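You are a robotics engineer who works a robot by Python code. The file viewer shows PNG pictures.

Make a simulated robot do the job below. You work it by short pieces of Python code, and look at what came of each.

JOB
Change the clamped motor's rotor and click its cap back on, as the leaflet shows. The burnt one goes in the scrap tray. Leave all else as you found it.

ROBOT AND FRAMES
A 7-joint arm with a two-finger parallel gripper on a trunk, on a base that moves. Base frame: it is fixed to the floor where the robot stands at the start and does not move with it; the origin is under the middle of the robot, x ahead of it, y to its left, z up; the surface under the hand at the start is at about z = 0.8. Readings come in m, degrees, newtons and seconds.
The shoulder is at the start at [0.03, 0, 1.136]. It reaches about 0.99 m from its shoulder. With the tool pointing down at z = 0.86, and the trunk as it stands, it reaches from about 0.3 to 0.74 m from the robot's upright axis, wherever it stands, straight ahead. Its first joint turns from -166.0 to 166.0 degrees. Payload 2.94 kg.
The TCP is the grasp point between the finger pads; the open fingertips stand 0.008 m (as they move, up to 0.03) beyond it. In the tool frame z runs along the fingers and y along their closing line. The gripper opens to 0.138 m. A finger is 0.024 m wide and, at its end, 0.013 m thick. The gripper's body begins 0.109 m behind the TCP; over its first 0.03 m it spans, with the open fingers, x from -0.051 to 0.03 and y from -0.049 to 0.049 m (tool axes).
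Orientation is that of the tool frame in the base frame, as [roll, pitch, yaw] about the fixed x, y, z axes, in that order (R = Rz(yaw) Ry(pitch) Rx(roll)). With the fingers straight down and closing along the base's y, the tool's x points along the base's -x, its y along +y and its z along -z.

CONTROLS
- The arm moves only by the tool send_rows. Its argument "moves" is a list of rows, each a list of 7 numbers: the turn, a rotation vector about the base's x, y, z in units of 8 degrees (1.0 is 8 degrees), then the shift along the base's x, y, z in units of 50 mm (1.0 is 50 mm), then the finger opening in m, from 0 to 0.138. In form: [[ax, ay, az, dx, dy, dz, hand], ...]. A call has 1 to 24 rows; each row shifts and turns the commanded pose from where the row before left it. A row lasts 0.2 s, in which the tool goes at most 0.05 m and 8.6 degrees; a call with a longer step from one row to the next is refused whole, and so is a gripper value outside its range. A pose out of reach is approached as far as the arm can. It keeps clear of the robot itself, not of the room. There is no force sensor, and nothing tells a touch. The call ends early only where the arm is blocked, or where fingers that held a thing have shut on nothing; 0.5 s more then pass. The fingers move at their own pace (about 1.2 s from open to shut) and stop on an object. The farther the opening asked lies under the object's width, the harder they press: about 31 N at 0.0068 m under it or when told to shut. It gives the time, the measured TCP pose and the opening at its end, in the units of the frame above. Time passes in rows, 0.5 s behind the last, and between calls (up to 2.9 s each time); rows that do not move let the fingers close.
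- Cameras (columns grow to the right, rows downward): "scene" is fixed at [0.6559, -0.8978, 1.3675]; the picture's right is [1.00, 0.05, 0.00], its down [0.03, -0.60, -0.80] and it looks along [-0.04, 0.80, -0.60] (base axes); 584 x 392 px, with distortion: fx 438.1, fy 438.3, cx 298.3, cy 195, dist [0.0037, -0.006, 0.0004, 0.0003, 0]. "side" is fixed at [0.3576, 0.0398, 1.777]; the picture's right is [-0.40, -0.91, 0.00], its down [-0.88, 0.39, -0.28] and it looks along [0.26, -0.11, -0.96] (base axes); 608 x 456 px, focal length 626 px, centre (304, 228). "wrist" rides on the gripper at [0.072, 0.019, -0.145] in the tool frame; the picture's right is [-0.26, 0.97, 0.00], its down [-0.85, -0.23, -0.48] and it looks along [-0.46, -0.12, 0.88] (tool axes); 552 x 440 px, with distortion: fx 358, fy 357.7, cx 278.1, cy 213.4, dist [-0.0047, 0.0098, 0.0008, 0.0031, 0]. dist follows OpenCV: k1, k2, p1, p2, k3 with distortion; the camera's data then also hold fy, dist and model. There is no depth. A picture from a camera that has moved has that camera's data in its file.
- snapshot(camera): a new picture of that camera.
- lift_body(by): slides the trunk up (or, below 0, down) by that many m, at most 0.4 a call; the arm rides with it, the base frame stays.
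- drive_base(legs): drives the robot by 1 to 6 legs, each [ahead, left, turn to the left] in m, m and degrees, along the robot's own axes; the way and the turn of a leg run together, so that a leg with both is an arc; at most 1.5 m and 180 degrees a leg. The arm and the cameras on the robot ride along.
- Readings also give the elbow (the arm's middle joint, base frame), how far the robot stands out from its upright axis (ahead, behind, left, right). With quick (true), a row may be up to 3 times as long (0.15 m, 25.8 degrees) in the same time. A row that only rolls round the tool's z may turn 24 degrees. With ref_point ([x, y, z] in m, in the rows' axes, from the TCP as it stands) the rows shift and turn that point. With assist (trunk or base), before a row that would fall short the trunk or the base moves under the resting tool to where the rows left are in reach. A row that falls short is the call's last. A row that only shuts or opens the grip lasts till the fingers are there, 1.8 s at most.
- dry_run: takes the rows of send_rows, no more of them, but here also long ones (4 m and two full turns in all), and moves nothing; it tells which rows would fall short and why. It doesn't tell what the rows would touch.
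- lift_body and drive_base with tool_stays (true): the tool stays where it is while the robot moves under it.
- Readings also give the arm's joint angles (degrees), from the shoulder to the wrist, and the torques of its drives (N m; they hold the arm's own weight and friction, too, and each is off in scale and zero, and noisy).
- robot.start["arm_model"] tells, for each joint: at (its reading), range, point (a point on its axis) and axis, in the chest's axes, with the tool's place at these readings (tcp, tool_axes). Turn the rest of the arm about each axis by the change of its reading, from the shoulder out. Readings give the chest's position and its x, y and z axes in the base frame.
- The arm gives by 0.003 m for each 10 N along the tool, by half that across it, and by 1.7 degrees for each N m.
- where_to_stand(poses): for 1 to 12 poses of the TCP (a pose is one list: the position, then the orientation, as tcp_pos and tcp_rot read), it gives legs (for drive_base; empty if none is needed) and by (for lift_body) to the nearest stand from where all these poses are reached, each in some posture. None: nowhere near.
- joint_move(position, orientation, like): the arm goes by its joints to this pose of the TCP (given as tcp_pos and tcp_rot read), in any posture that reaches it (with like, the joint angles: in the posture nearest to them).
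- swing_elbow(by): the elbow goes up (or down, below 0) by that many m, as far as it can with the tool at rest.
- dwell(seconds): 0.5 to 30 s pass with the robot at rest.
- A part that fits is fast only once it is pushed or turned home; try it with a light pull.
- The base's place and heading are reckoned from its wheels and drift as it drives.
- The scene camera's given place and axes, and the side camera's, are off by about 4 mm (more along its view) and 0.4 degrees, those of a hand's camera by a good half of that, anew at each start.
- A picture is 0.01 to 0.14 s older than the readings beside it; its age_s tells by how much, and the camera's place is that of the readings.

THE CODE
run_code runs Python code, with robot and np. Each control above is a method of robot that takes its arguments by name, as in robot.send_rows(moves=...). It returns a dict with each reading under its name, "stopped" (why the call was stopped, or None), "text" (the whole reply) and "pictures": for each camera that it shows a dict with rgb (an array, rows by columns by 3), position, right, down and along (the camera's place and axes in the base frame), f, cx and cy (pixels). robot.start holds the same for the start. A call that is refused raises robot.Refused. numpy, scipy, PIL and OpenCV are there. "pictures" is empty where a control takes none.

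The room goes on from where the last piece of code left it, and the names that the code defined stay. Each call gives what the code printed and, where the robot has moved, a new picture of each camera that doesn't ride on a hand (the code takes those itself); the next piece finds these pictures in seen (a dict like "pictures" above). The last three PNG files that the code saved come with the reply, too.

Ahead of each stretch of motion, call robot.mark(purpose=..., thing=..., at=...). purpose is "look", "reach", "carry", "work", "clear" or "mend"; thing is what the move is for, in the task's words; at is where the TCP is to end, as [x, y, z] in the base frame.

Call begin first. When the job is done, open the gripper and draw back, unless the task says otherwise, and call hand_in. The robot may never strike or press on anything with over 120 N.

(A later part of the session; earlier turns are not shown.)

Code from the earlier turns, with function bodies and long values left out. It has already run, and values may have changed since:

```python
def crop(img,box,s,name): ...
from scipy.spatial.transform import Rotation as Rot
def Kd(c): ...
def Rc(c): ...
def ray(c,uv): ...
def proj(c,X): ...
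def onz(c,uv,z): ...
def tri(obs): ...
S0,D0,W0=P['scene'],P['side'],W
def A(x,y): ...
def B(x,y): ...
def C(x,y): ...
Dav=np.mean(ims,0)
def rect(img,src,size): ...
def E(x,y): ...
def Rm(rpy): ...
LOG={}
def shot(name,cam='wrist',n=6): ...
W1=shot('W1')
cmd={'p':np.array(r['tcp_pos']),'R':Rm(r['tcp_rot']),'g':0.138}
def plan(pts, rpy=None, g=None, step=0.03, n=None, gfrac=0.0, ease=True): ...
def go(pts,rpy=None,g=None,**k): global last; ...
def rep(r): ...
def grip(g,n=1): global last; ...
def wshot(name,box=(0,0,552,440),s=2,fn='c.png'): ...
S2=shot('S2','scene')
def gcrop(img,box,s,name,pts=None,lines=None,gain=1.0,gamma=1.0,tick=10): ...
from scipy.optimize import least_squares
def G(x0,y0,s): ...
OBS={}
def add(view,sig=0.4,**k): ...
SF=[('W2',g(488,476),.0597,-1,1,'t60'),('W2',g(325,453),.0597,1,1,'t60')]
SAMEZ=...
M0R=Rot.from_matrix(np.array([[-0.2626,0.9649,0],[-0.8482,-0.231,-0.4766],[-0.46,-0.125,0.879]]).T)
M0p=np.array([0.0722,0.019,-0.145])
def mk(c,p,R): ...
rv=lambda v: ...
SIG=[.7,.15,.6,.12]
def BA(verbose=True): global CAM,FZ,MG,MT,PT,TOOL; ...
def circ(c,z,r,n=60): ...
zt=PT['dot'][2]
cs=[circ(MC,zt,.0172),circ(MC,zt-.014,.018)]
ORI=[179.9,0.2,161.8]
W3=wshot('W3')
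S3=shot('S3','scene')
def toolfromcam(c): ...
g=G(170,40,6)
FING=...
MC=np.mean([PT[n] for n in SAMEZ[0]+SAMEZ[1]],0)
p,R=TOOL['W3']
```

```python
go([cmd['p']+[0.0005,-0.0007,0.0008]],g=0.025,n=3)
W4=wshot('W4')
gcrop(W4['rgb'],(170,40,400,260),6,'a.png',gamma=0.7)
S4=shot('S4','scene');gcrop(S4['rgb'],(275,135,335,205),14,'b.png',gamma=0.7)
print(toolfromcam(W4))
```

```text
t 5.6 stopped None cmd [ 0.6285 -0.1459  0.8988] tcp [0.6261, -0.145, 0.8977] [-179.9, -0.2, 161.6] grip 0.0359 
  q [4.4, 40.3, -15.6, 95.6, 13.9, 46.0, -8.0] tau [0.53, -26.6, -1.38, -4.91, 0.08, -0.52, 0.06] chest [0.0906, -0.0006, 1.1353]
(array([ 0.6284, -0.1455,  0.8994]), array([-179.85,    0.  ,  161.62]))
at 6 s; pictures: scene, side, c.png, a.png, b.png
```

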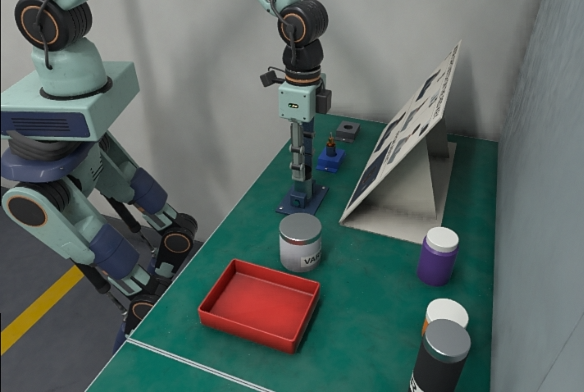

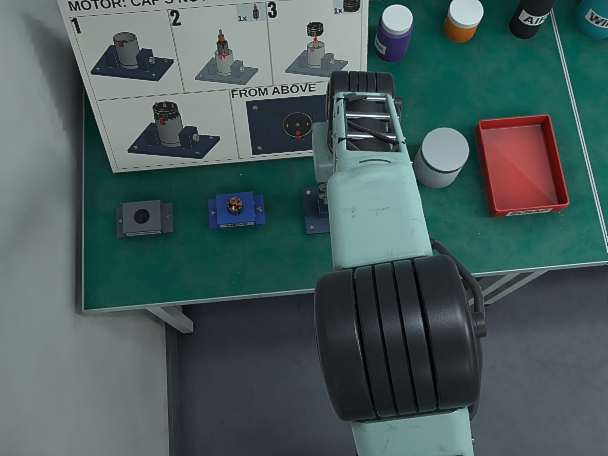

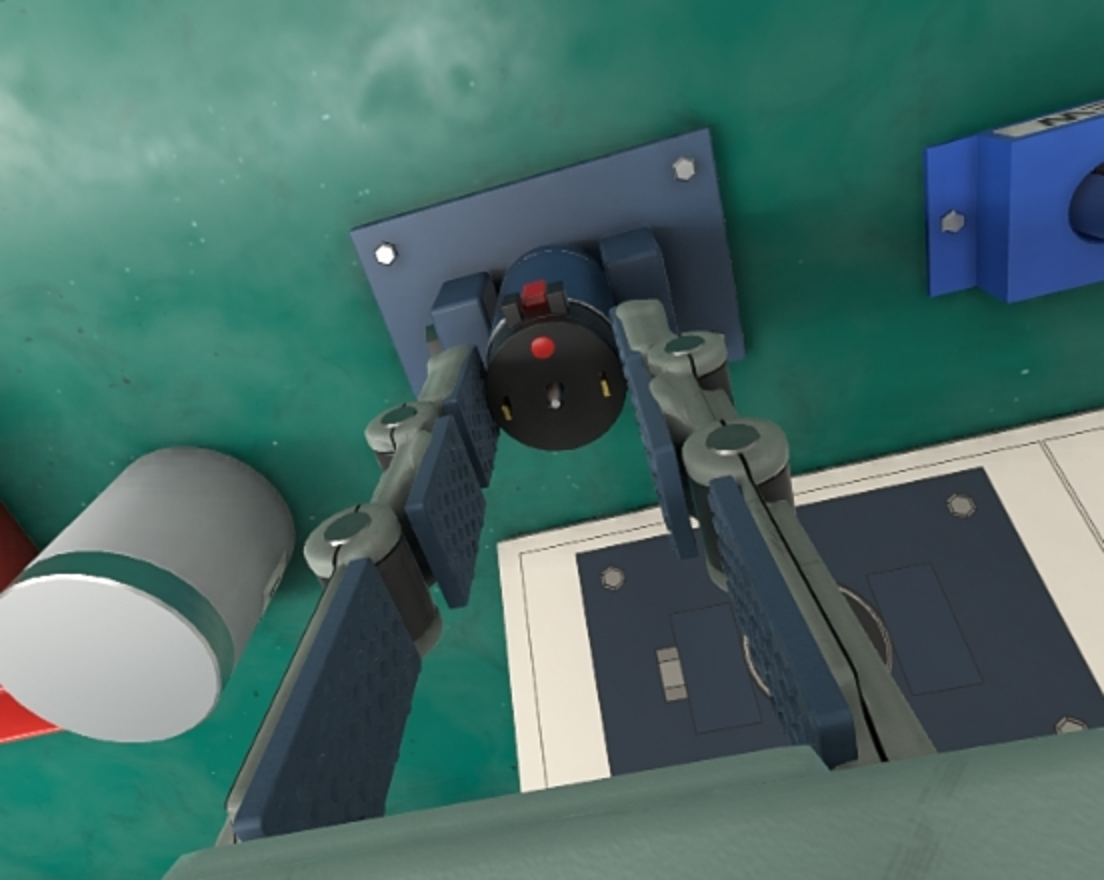

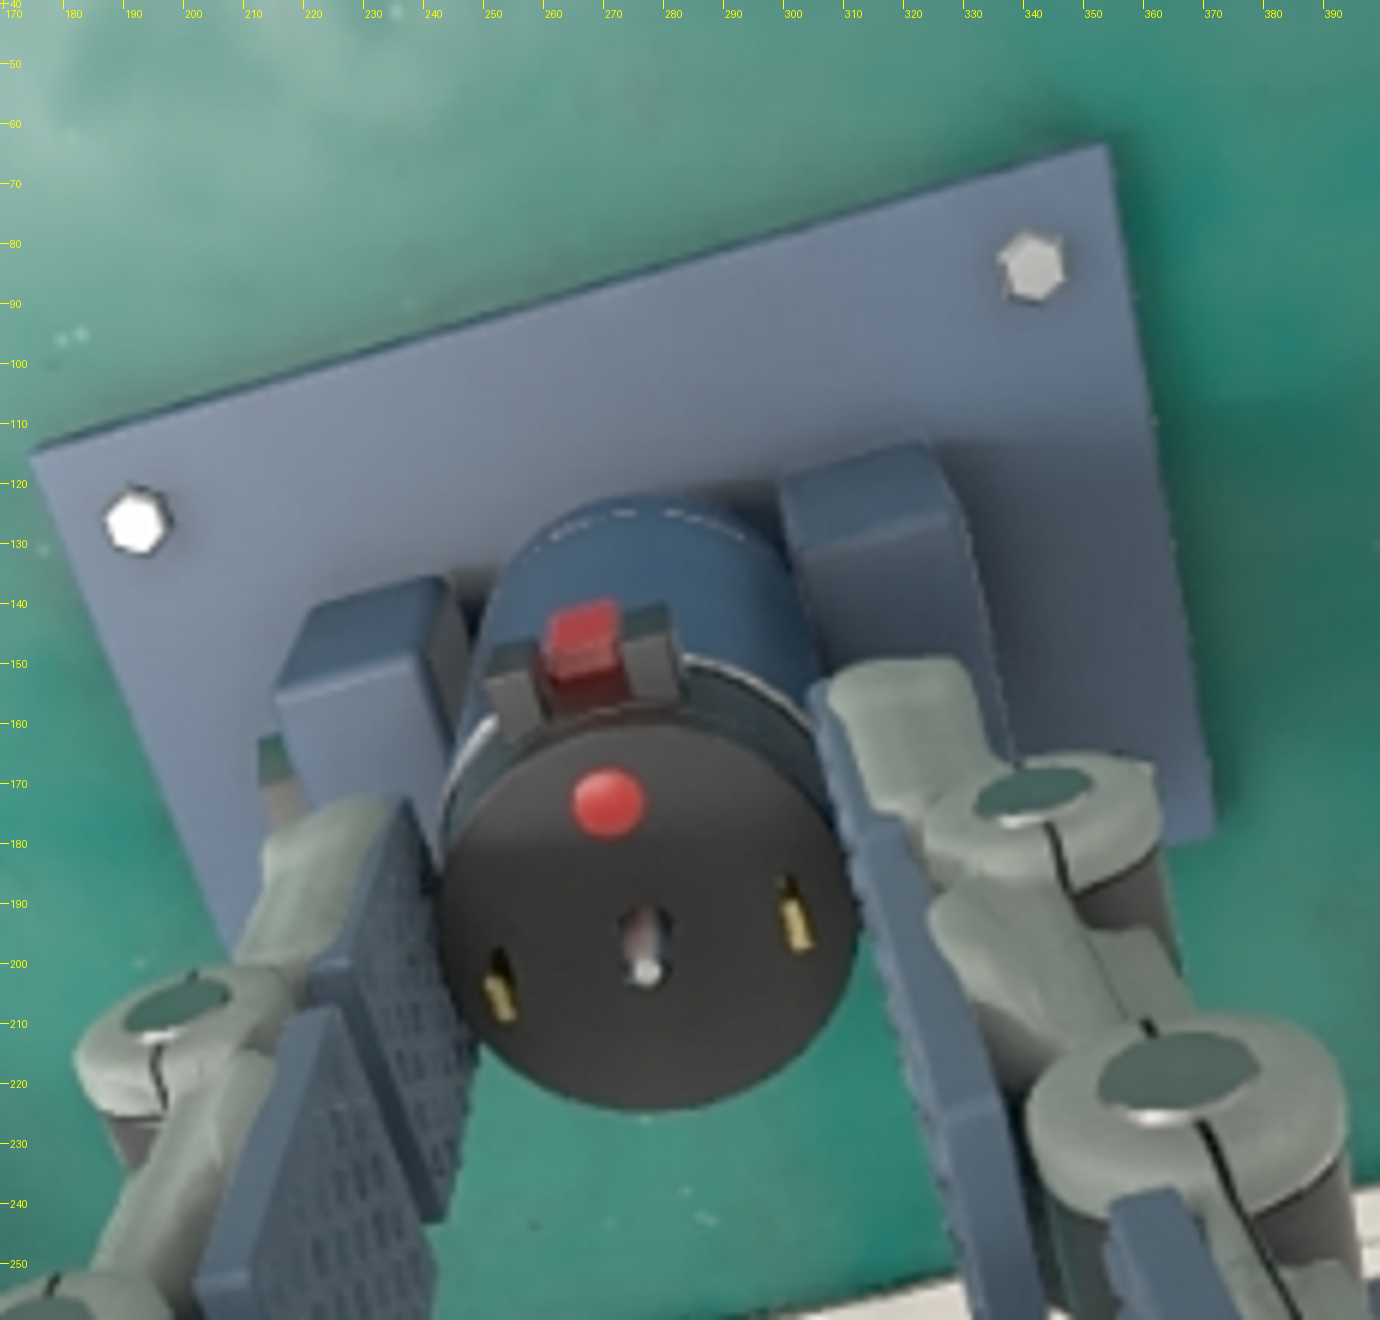

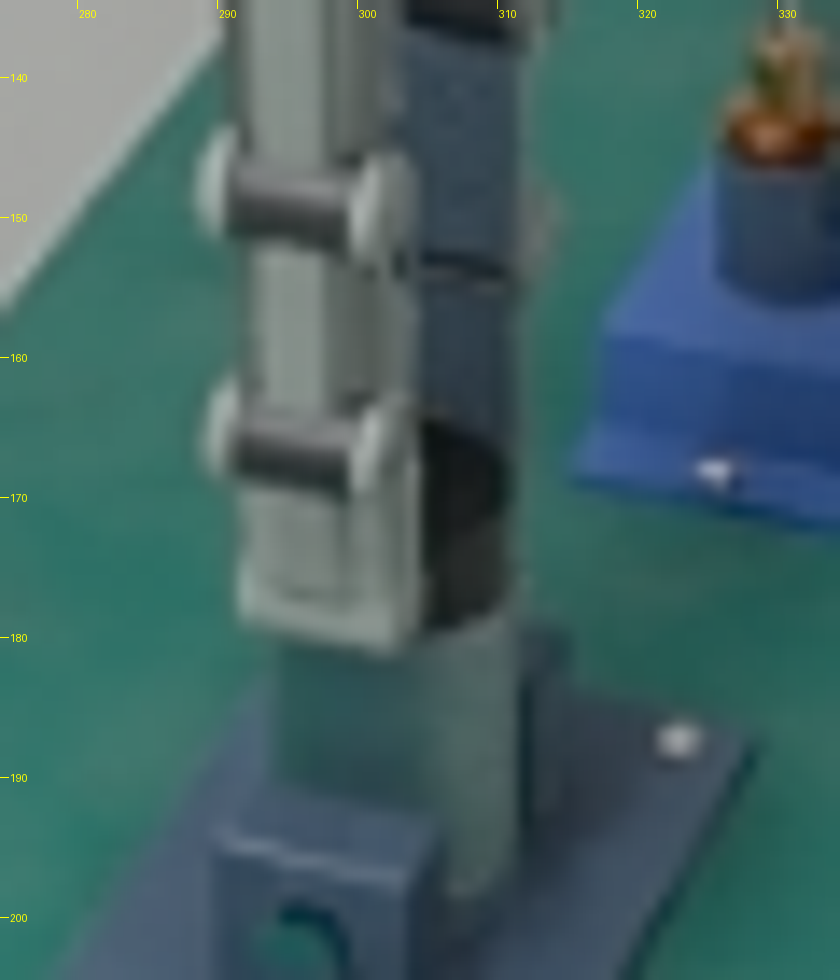

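```python
robot.mark(purpose='work',thing="motor's cap",at=[0.6285,-0.1459,0.948])
go([[0.6283,-0.1459,0.948]],n=12)
W5=wshot('W5')
gcrop(W5['rgb'],(170,40,400,260),6,'a.png',gamma=0.7)
S5=shot('S5','scene');gcrop(S5['rgb'],(275,125,335,205),14,'b.png',gamma=0.7)
print(toolfromcam(W5))
```

```text
t 8.5 stopped None cmd [ 0.6283 -0.1459  0.948 ] tcp [0.6293, -0.1462, 0.9492] [-179.9, 0.0, 161.6] grip 0.0359 
  q [3.6, 35.7, -16.7, 93.9, 12.2, 52.1, -6.6] tau [0.28, -23.0, -1.17, -3.83, 0.01, 0.0, 0.03] chest [0.0908, -0.0007, 1.1354]
(array([ 0.6295, -0.1459,  0.9492]), array([-179.96,    0.1 ,  161.6 ]))
at 8 s; pictures: scene, side, c.png, a.png, b.png
```

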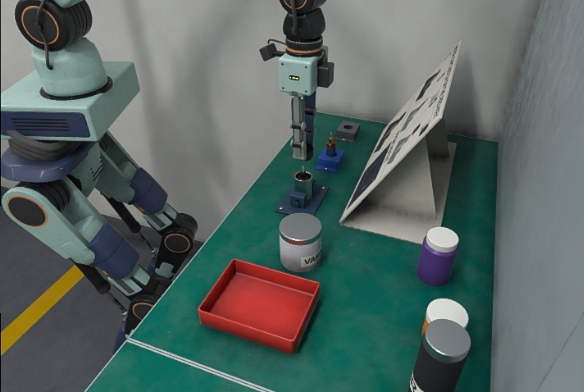

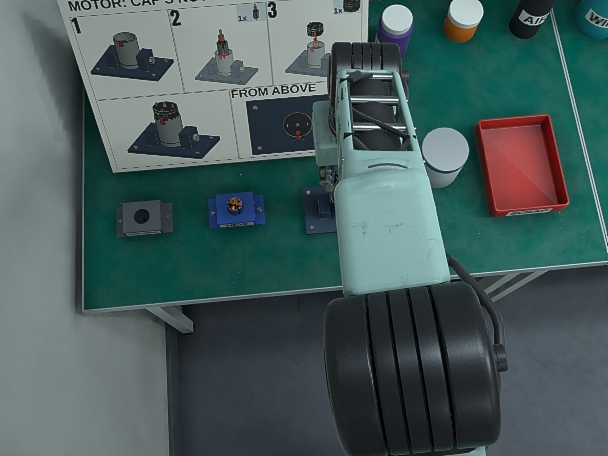

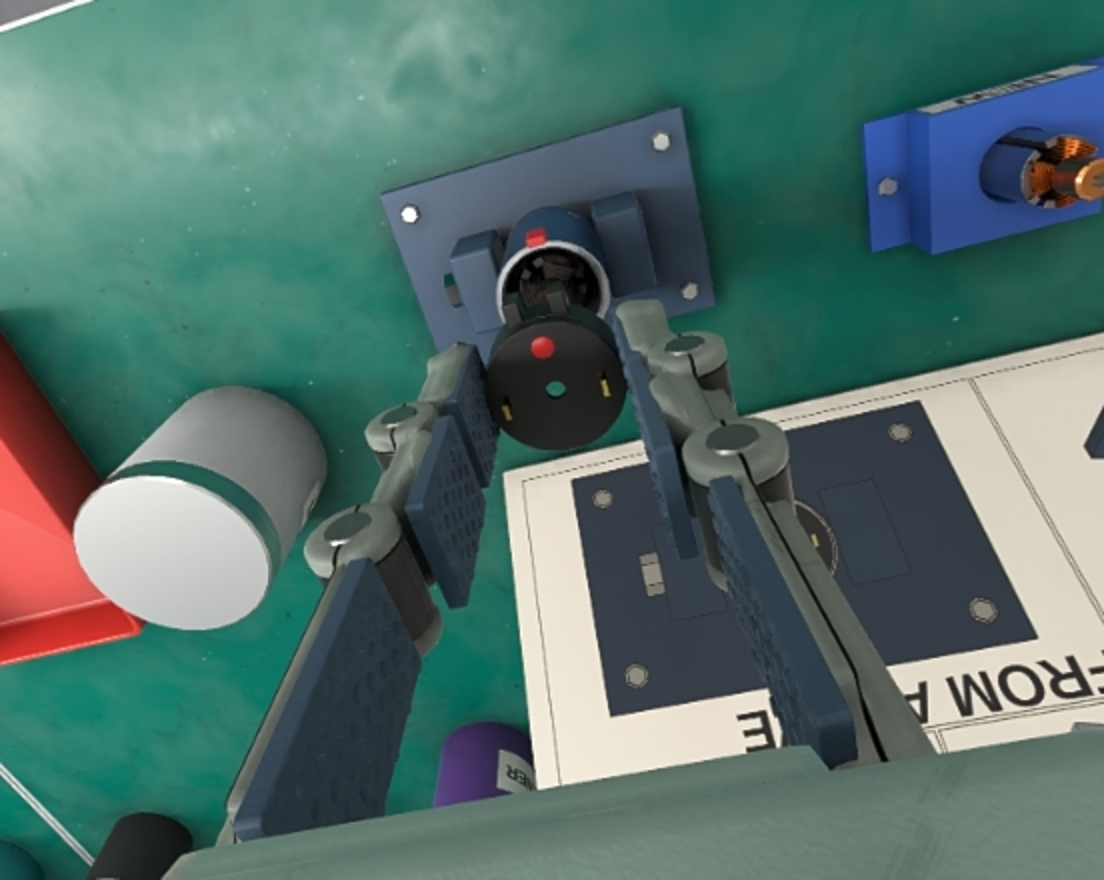

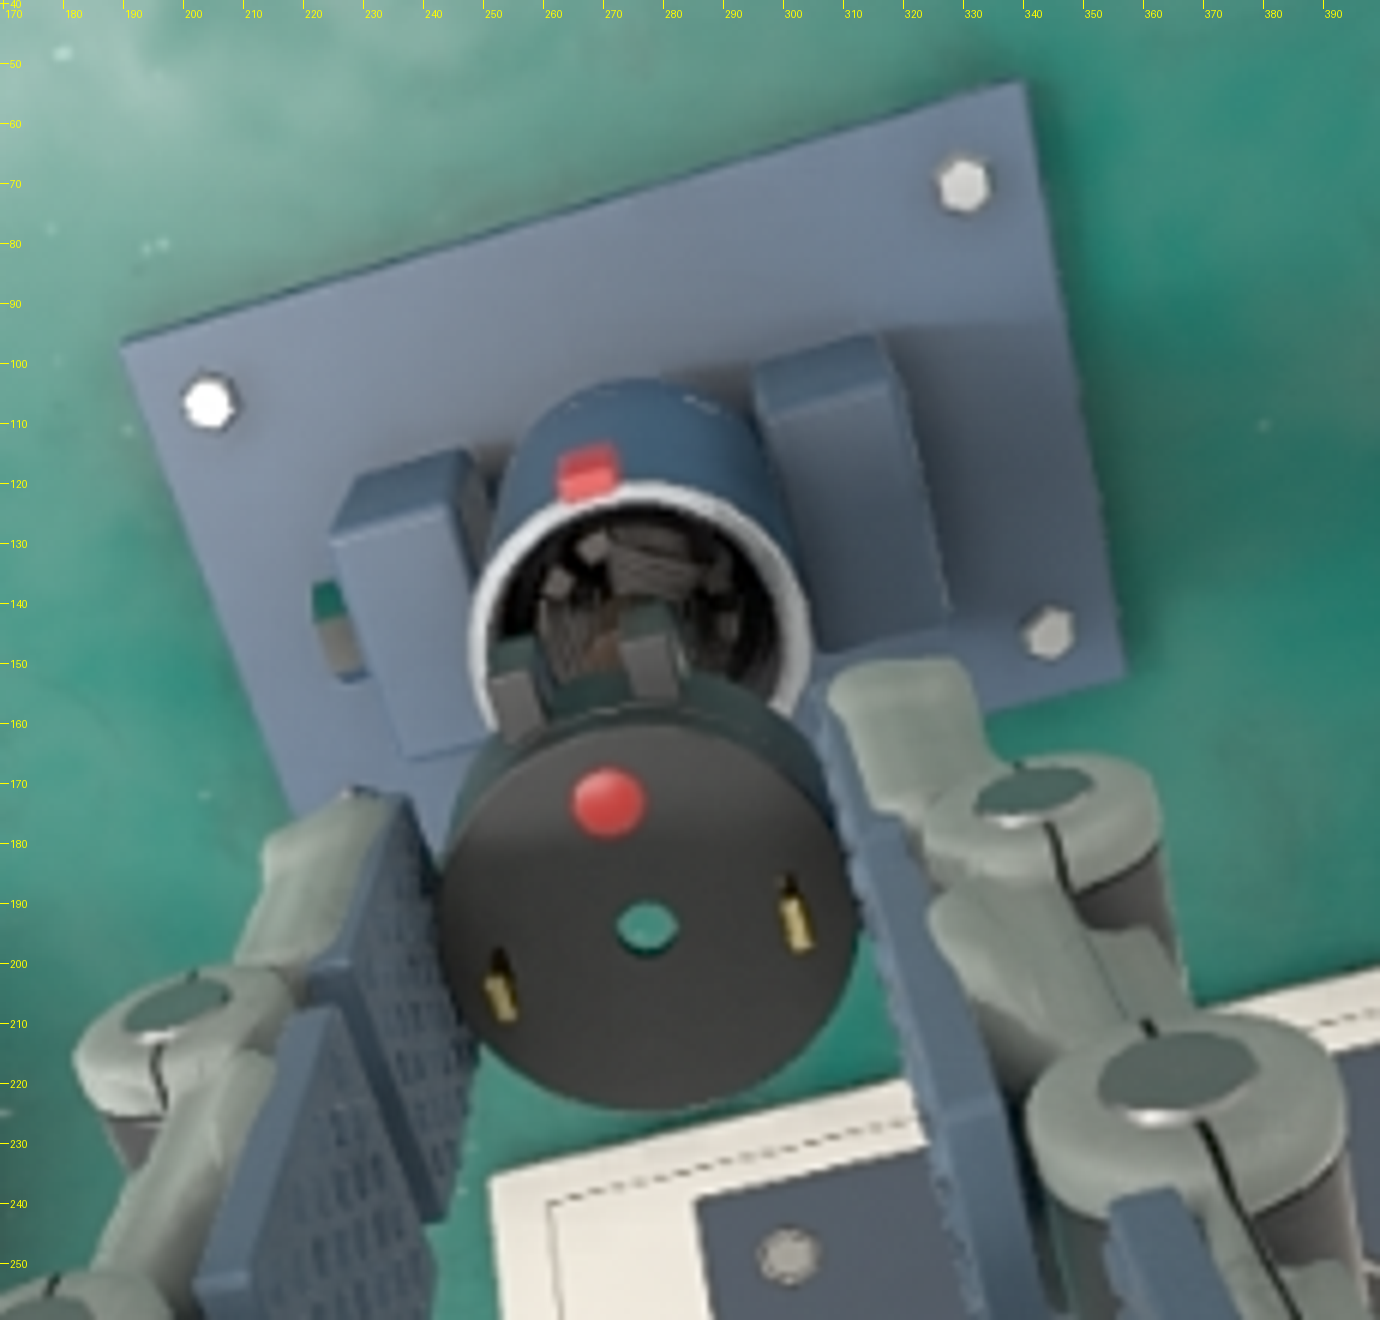

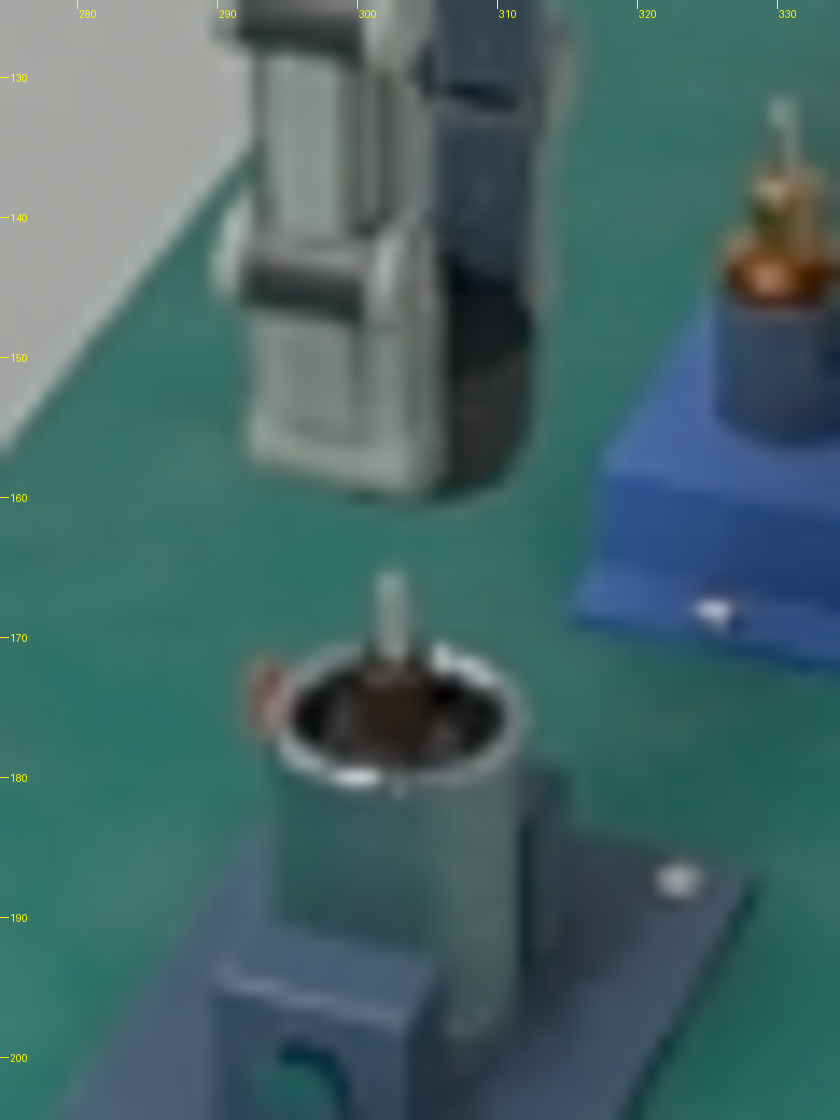

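```python
g=G(170,40,6)
add('W4',bNR=g(137,522),bNL=g(1033,268),dot=g(608,802),pNR=g(28,456),pNL=g(1108,146),pFL=g(1219,833),otip=g(647,971),bb=C(952.5,221.5),lf=C(498.5,542.5),lb=C(612,578),kFR=C(1007.5,302.5))
add('W5',bNR=g(209,404),bNL=g(964,185),bFL=g(1049,634),pNR=g(119,348),pNL=g(1024,82),pFL=g(1129,674),lf=g(488,1178),lb=g(789,1256),bb=C(887,187),kNR=C(930,114),kFR=C(932,254))
FING+=[(g(407,796),.0359,1,-1,'t36'),(g(346,968),.0359,1,-1,'u36'),(g(445,1223),.0359,-1,-1,'u36'),(g(808,685),.0359,1,1,'t36'),(g(864,832),.0359,1,1,'u36')]
BA()
for n in ('dot','hole','otip','ntip','gh','kNR','pNR','lf'): print(n,PT[n])
MC=np.mean([PT[n] for n in SAMEZ[0]+SAMEZ[1]],0);print(MC)
p,R=TOOL['W4'];capT=R.inv().apply(np.r_[MC[:2],PT['dot'][2]]-p);print('cap top in tool',capT)
p,R=TOOL['W5'];ct=p+R.apply(capT)
zr=PT['dot'][2]-.0145
cs=[circ(ct,ct[2],.0175),circ(ct,ct[2]-.0145,.0175),circ(ct,ct[2]-.0205,.016),circ(MC,zr,.019),circ(MC,zr,.0165)]
gcrop(S5['rgb'],(285,135,325,190),22,'b.png',gamma=0.6,pts=np.vstack([proj(CAM['scene'],c) for c in cs]))
gcrop(W5['rgb'],(230,95,325,230),9,'a.png',gamma=0.5,pts=np.vstack([proj(CAM['W5'],c) for c in cs]))
U=np.array([np.sin(np.radians(18.2)),np.cos(np.radians(18.2)),0]);V=np.array([U[1],-U[0],0])
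PARK=MC+0.092*U-0.055*V;print(PARK)
gcrop(Dav,(190,160,400,300),5,'c.png',lines=[proj(CAM['side'],circ(PARK,.8,.018))])
```

```text
cost 73.5886534232356 399 146
(array([ 0.4991,  0.8145,  0.2839, -0.3058,  0.2523,  0.0024]), array([-0.1478, -0.5954,  1.7779,  0.1668,  0.0928, -0.1055]), array([ 0.6884, -1.3824, -0.7769, -0.0072,  0.1749,  0.1335]), np.float64(11.718800058304256), np.float64(33.27438645336931), {'138': array([8.5, 1.5, 2.1]), '36': array([30.2,  0.1,  2.9]), '46': array([29.3,  0.8,  3.4]), '60': array([28.4,  0.6,  3.3])})
W2 rms 0.21 {}
W1 rms 0.19 {}
W0 rms 0.18 {}
scene rms 0.29 {}
side rms 0.2 {}
W3 rms 0.17 {}
W4 rms 0.18 {}
W5 rms 0.3 {'kNR': array([-0.4,  1.1])}
fing rms 0.54 {2: array([-0.2, -1. ]), 3: array([-0.2,  1.3]), 5: array([-0.7, -1.1]), 7: array([ 0.3, -1.5]), 10: array([0.8, 1. ])}
W2 [ 0.629 -0.148  0.955] [-179.72   -0.42  161.65]
W1 [ 0.5539 -0.2162  1.0047] [-179.93   -0.08  179.82]
W0 [ 0.4636 -0.2151  1.0049] [-179.95   -0.08  179.83]
W3 [ 0.6271 -0.1449  0.897 ] [-179.95    0.02  161.61]
W4 [ 0.6269 -0.1455  0.898 ] [-179.85   -0.15  161.59]
W5 [ 0.6292 -0.1462  0.9488] [-179.9     0.02  161.6 ]
dot [ 0.6166 -0.1421  0.8795]
hole [ 0.6277 -0.1457  0.8814]
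otip [ 0.6281 -0.146   0.8869]
ntip [0.6855 0.0112 0.8812]
gh [0.7369 0.1546 0.8216]
kNR [ 0.6574 -0.0081  0.8221]
pNR [ 0.5717 -0.1901  0.8045]
lf [ 0.7027 -0.2244  0.8032]
[ 0.6279 -0.1458  0.8061]
cap top in tool [-0.0011  0.0001  0.0185]
[ 0.6044 -0.0412  0.8061]
at 8 s; pictures: b.png, a.png, c.png
```

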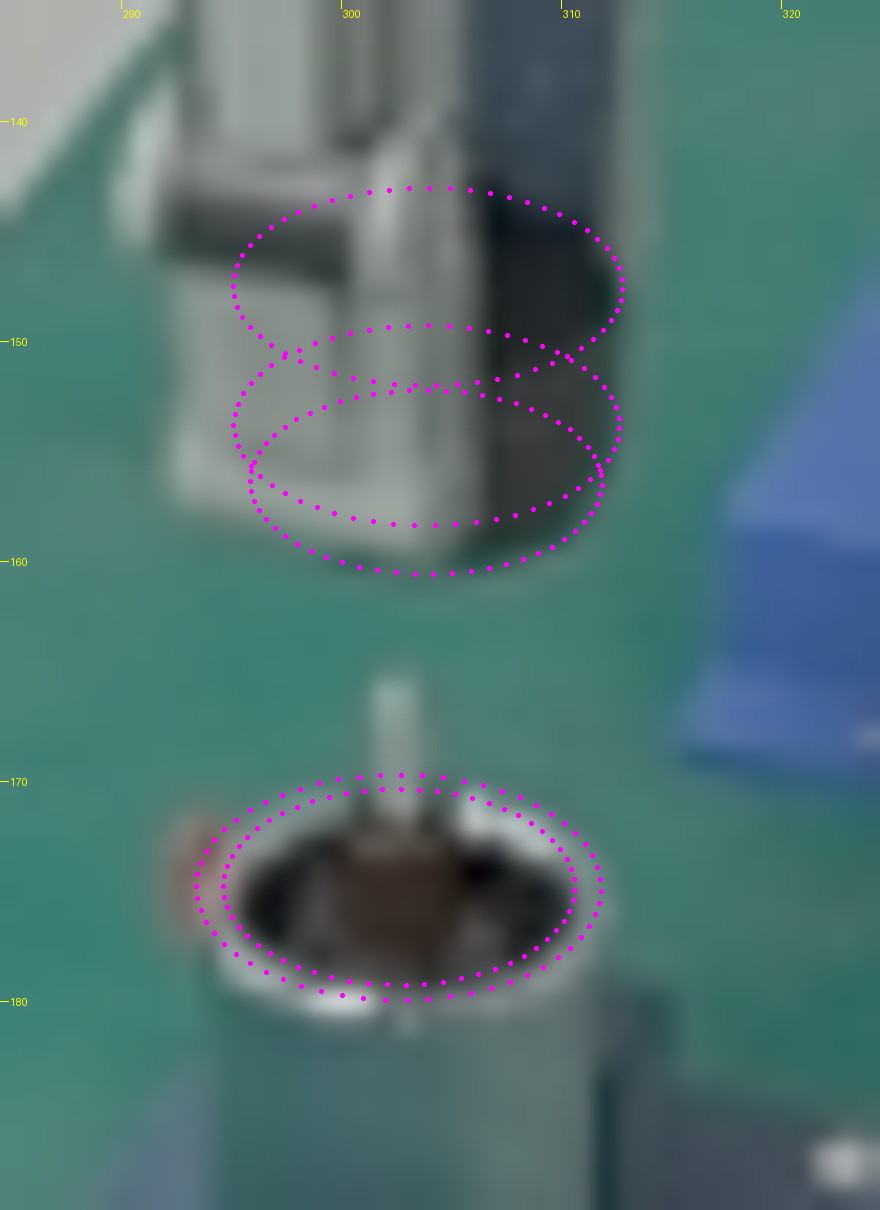

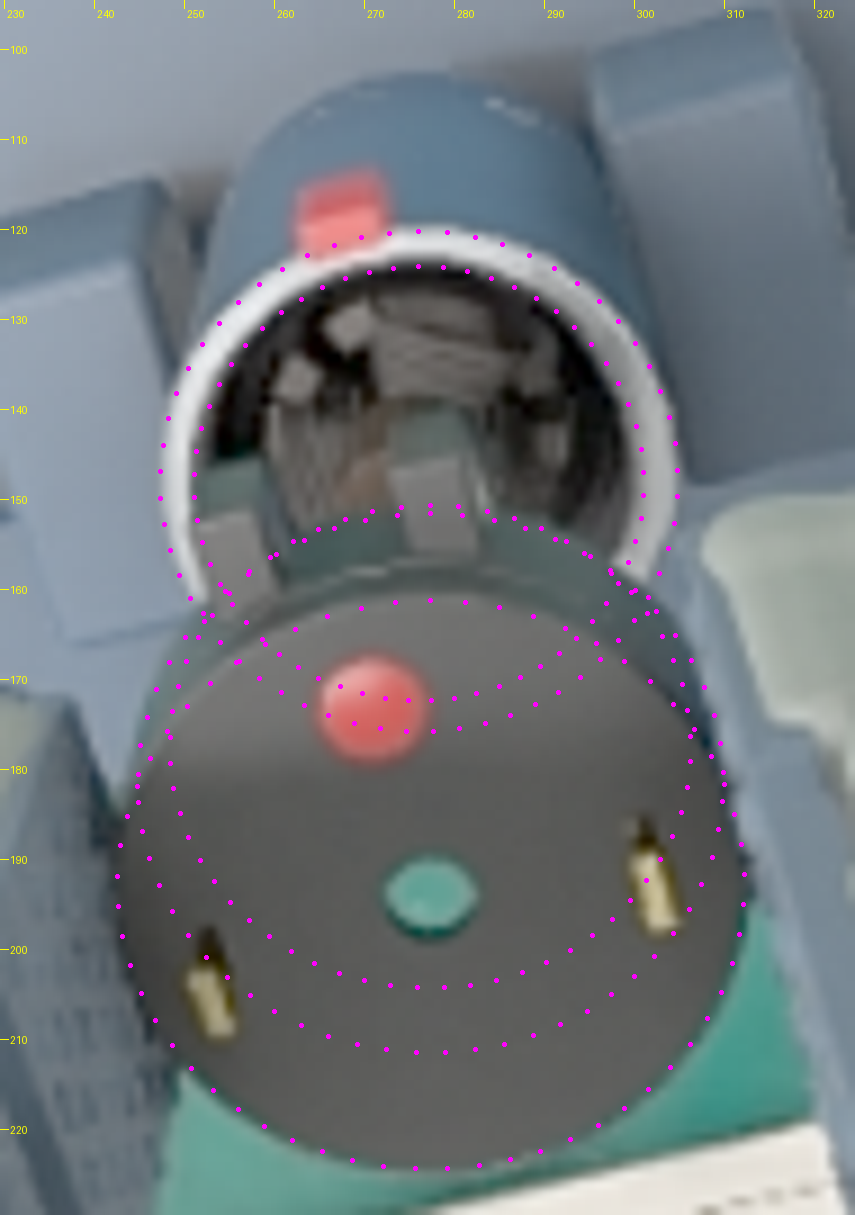

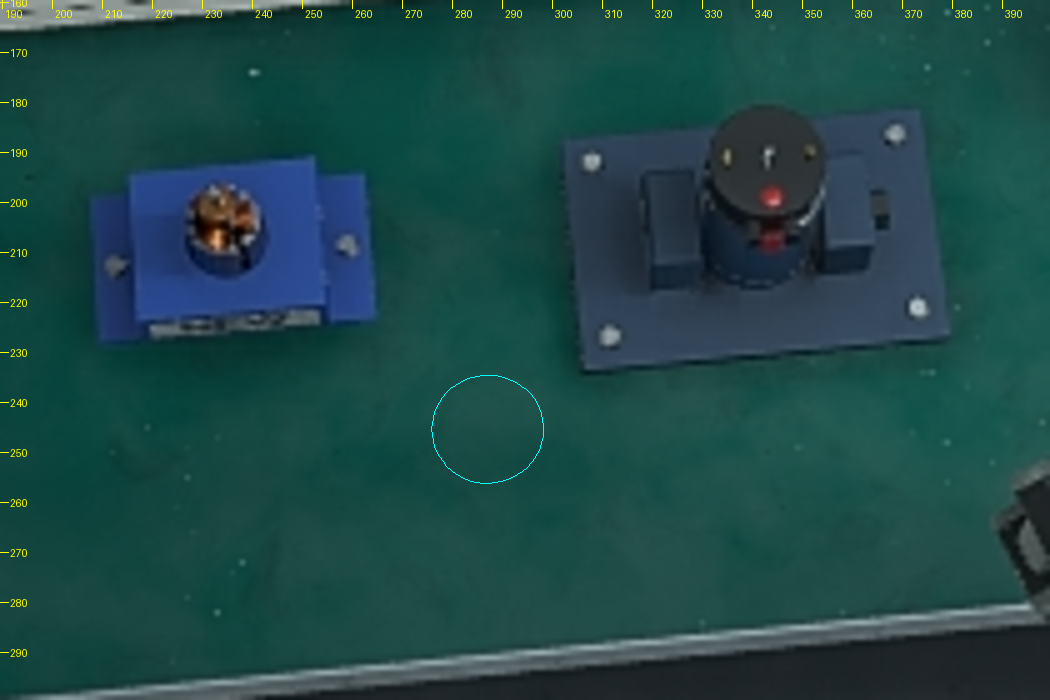

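```python
g=G(170,40,6)
add('W1',s1=C(637,171));add('W2',s1=g(192,238));add('W3',s1=g(72,336),s2=C(1024,372));add('W5',s1=g(163,244),s2=C(955,319));add('side',s2=G(190,160,5)(254,72))
cc=lambda n:tri([(CAM[v],OBS[v][n][0]) for v in OBS if n in OBS[v]])
print(cc('s1'),cc('s2'))
SAMEZ.append(['s1','s2'])
px,py=0.6035,-0.041
robot.mark(purpose='carry',thing="motor's cap",at=[px,py,0.839])
go([[px,py,0.955],[px,py,0.93],[px,py,0.848]],step=0.028)
W6=wshot('W6')
S6=shot('S6','scene');gcrop(S6['rgb'],(265,125,345,205),14,'b.png',gamma=0.7)
D6=shot('D6','side');gcrop(D6['rgb'],(290,160,400,250),10,'a.png',gamma=0.6)
print(toolfromcam(W6))
```

```text
(array([ 0.5599, -0.1794,  0.7845]), [array([-1.7, -7.3]), array([-4.3, 18.3]), array([-1.1, -9.4]), array([-1.5, -7.4])]) (array([ 0.749 , -0.0186,  0.7996]), [array([ 0. , -0.1]), array([-0.3,  0.1]), array([ 0.3, -0.4])])
t 10.7 stopped None cmd [ 0.6035 -0.041   0.848 ] tcp [0.6041, -0.041, 0.8476] [179.8, 0.1, 162.0] grip 0.0359 
  q [-4.9, 40.7, -12.3, 105.5, 14.3, 35.1, 1.5] tau [0.29, -23.4, -0.98, -2.71, 0.05, 0.05, 0.01] chest [0.0908, -0.0007, 1.1354]
(array([ 0.6036, -0.0416,  0.8485]), array([179.8 ,  -0.08, 162.06]))
at 11 s; pictures: scene, side, c.png, b.png, a.png
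```

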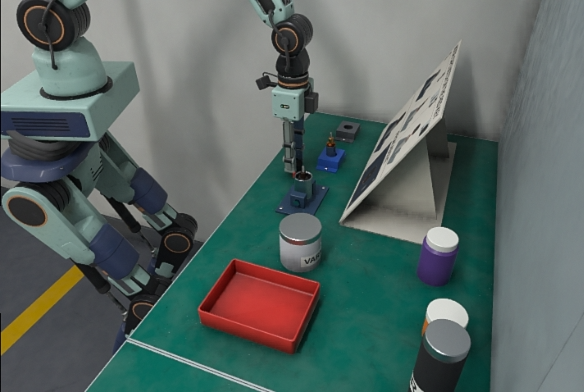

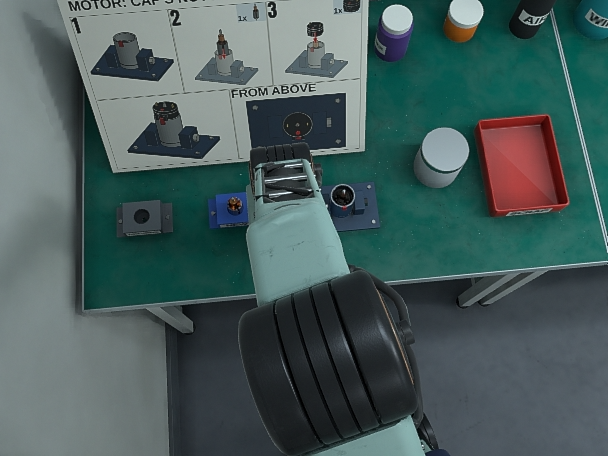

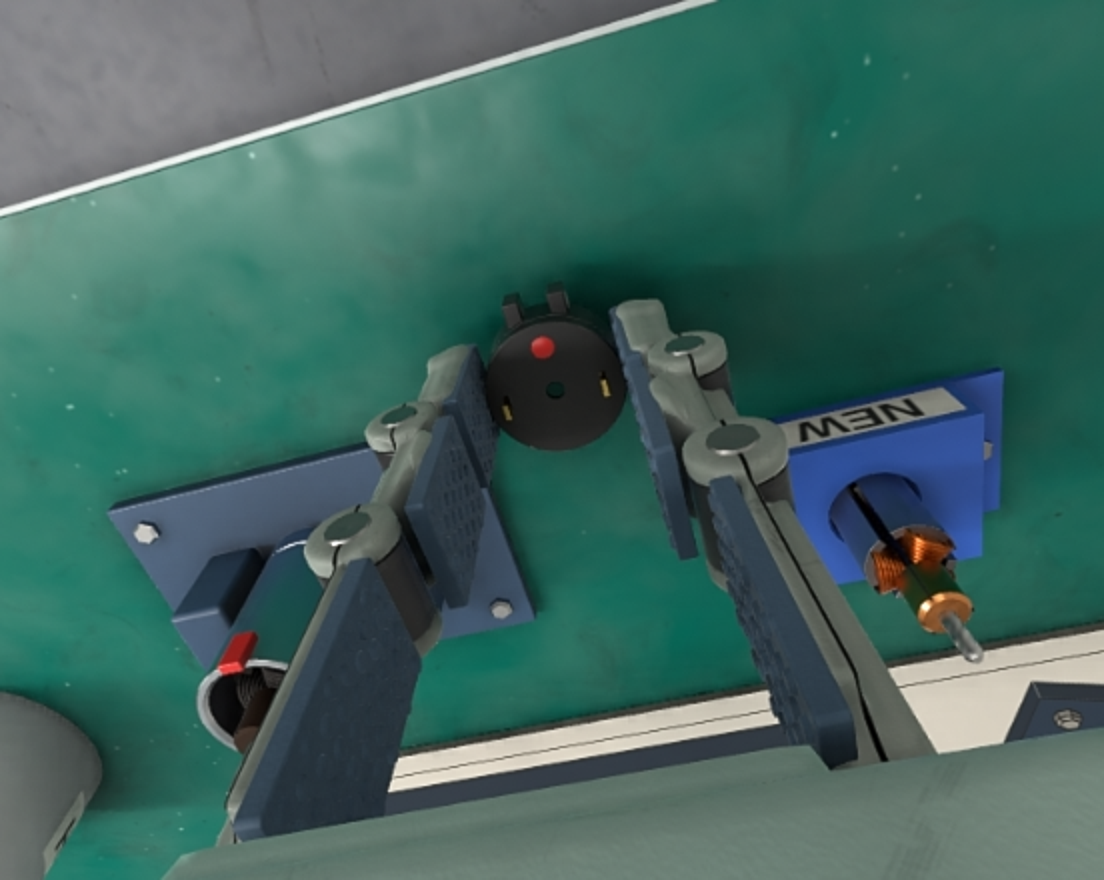

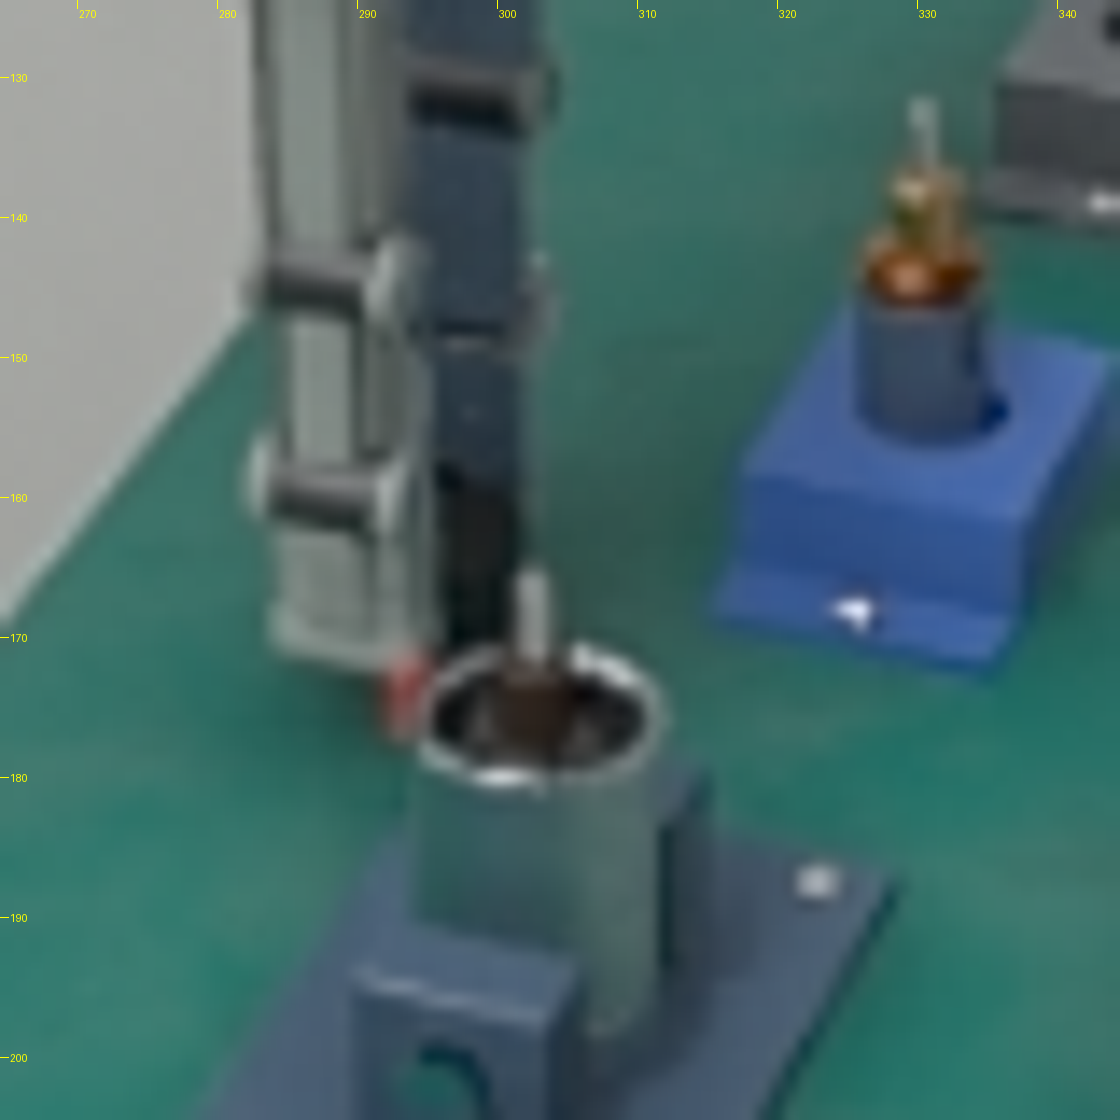

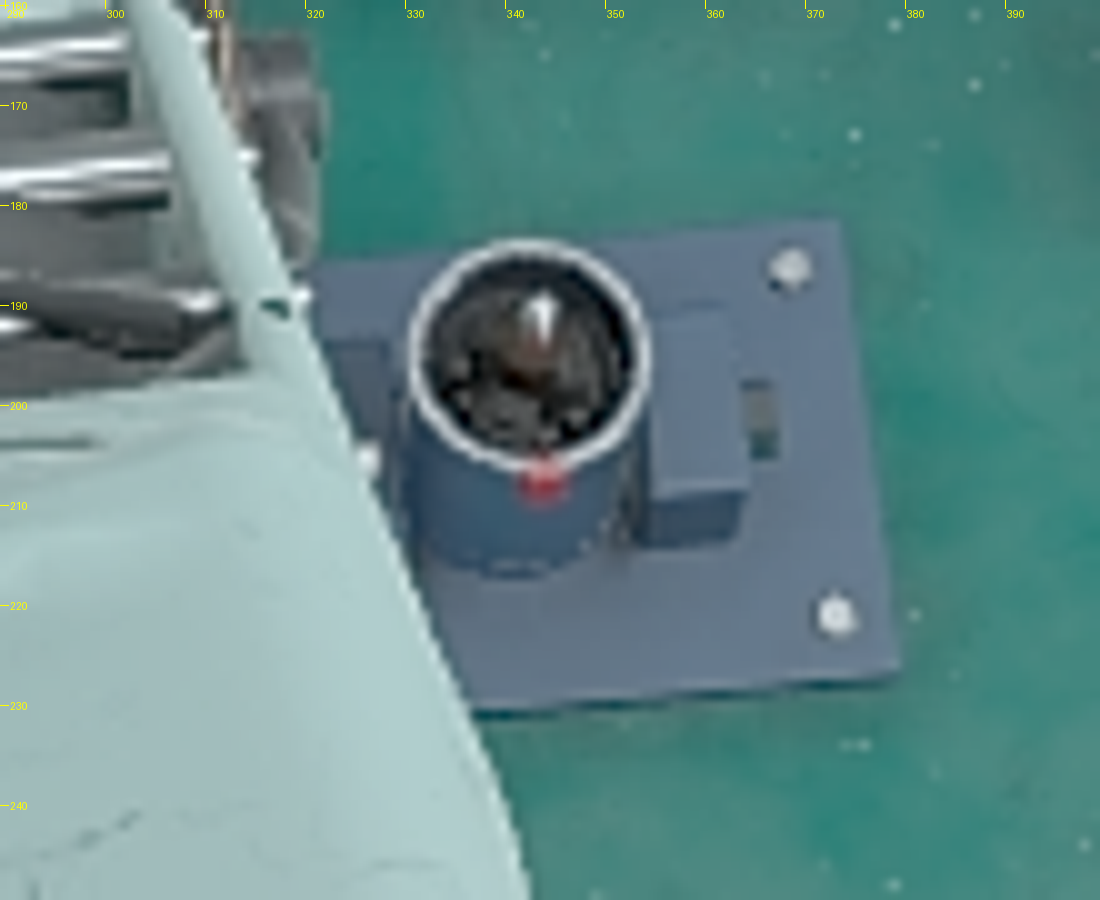

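```python
del OBS['W1']['s1']
go([[px,py,0.8382]],n=4)
W7=wshot('W7')
gcrop(W6['rgb'],(380,170,520,345),7,'a.png',gamma=0.7)
gcrop(W6['rgb'],(40,215,280,390),6,'b.png',gamma=0.7)
print(toolfromcam(W7))
```

```text
t 11.7 stopped None cmd [ 0.6035 -0.041   0.8382] tcp [0.6045, -0.0407, 0.8388] [179.8, 0.1, 162.0] grip 0.0359 
  q [-4.6, 41.9, -12.0, 105.3, 14.6, 34.1, 1.3] tau [-0.44, -22.04, -1.05, -3.14, -0.09, 0.11, 0.07] chest [0.0907, -0.0007, 1.1354]
(array([ 0.604 , -0.0413,  0.8387]), array([179.86,  -0.04, 162.07]))
at 12 s; pictures: scene, side, c.png, a.png, b.png
```

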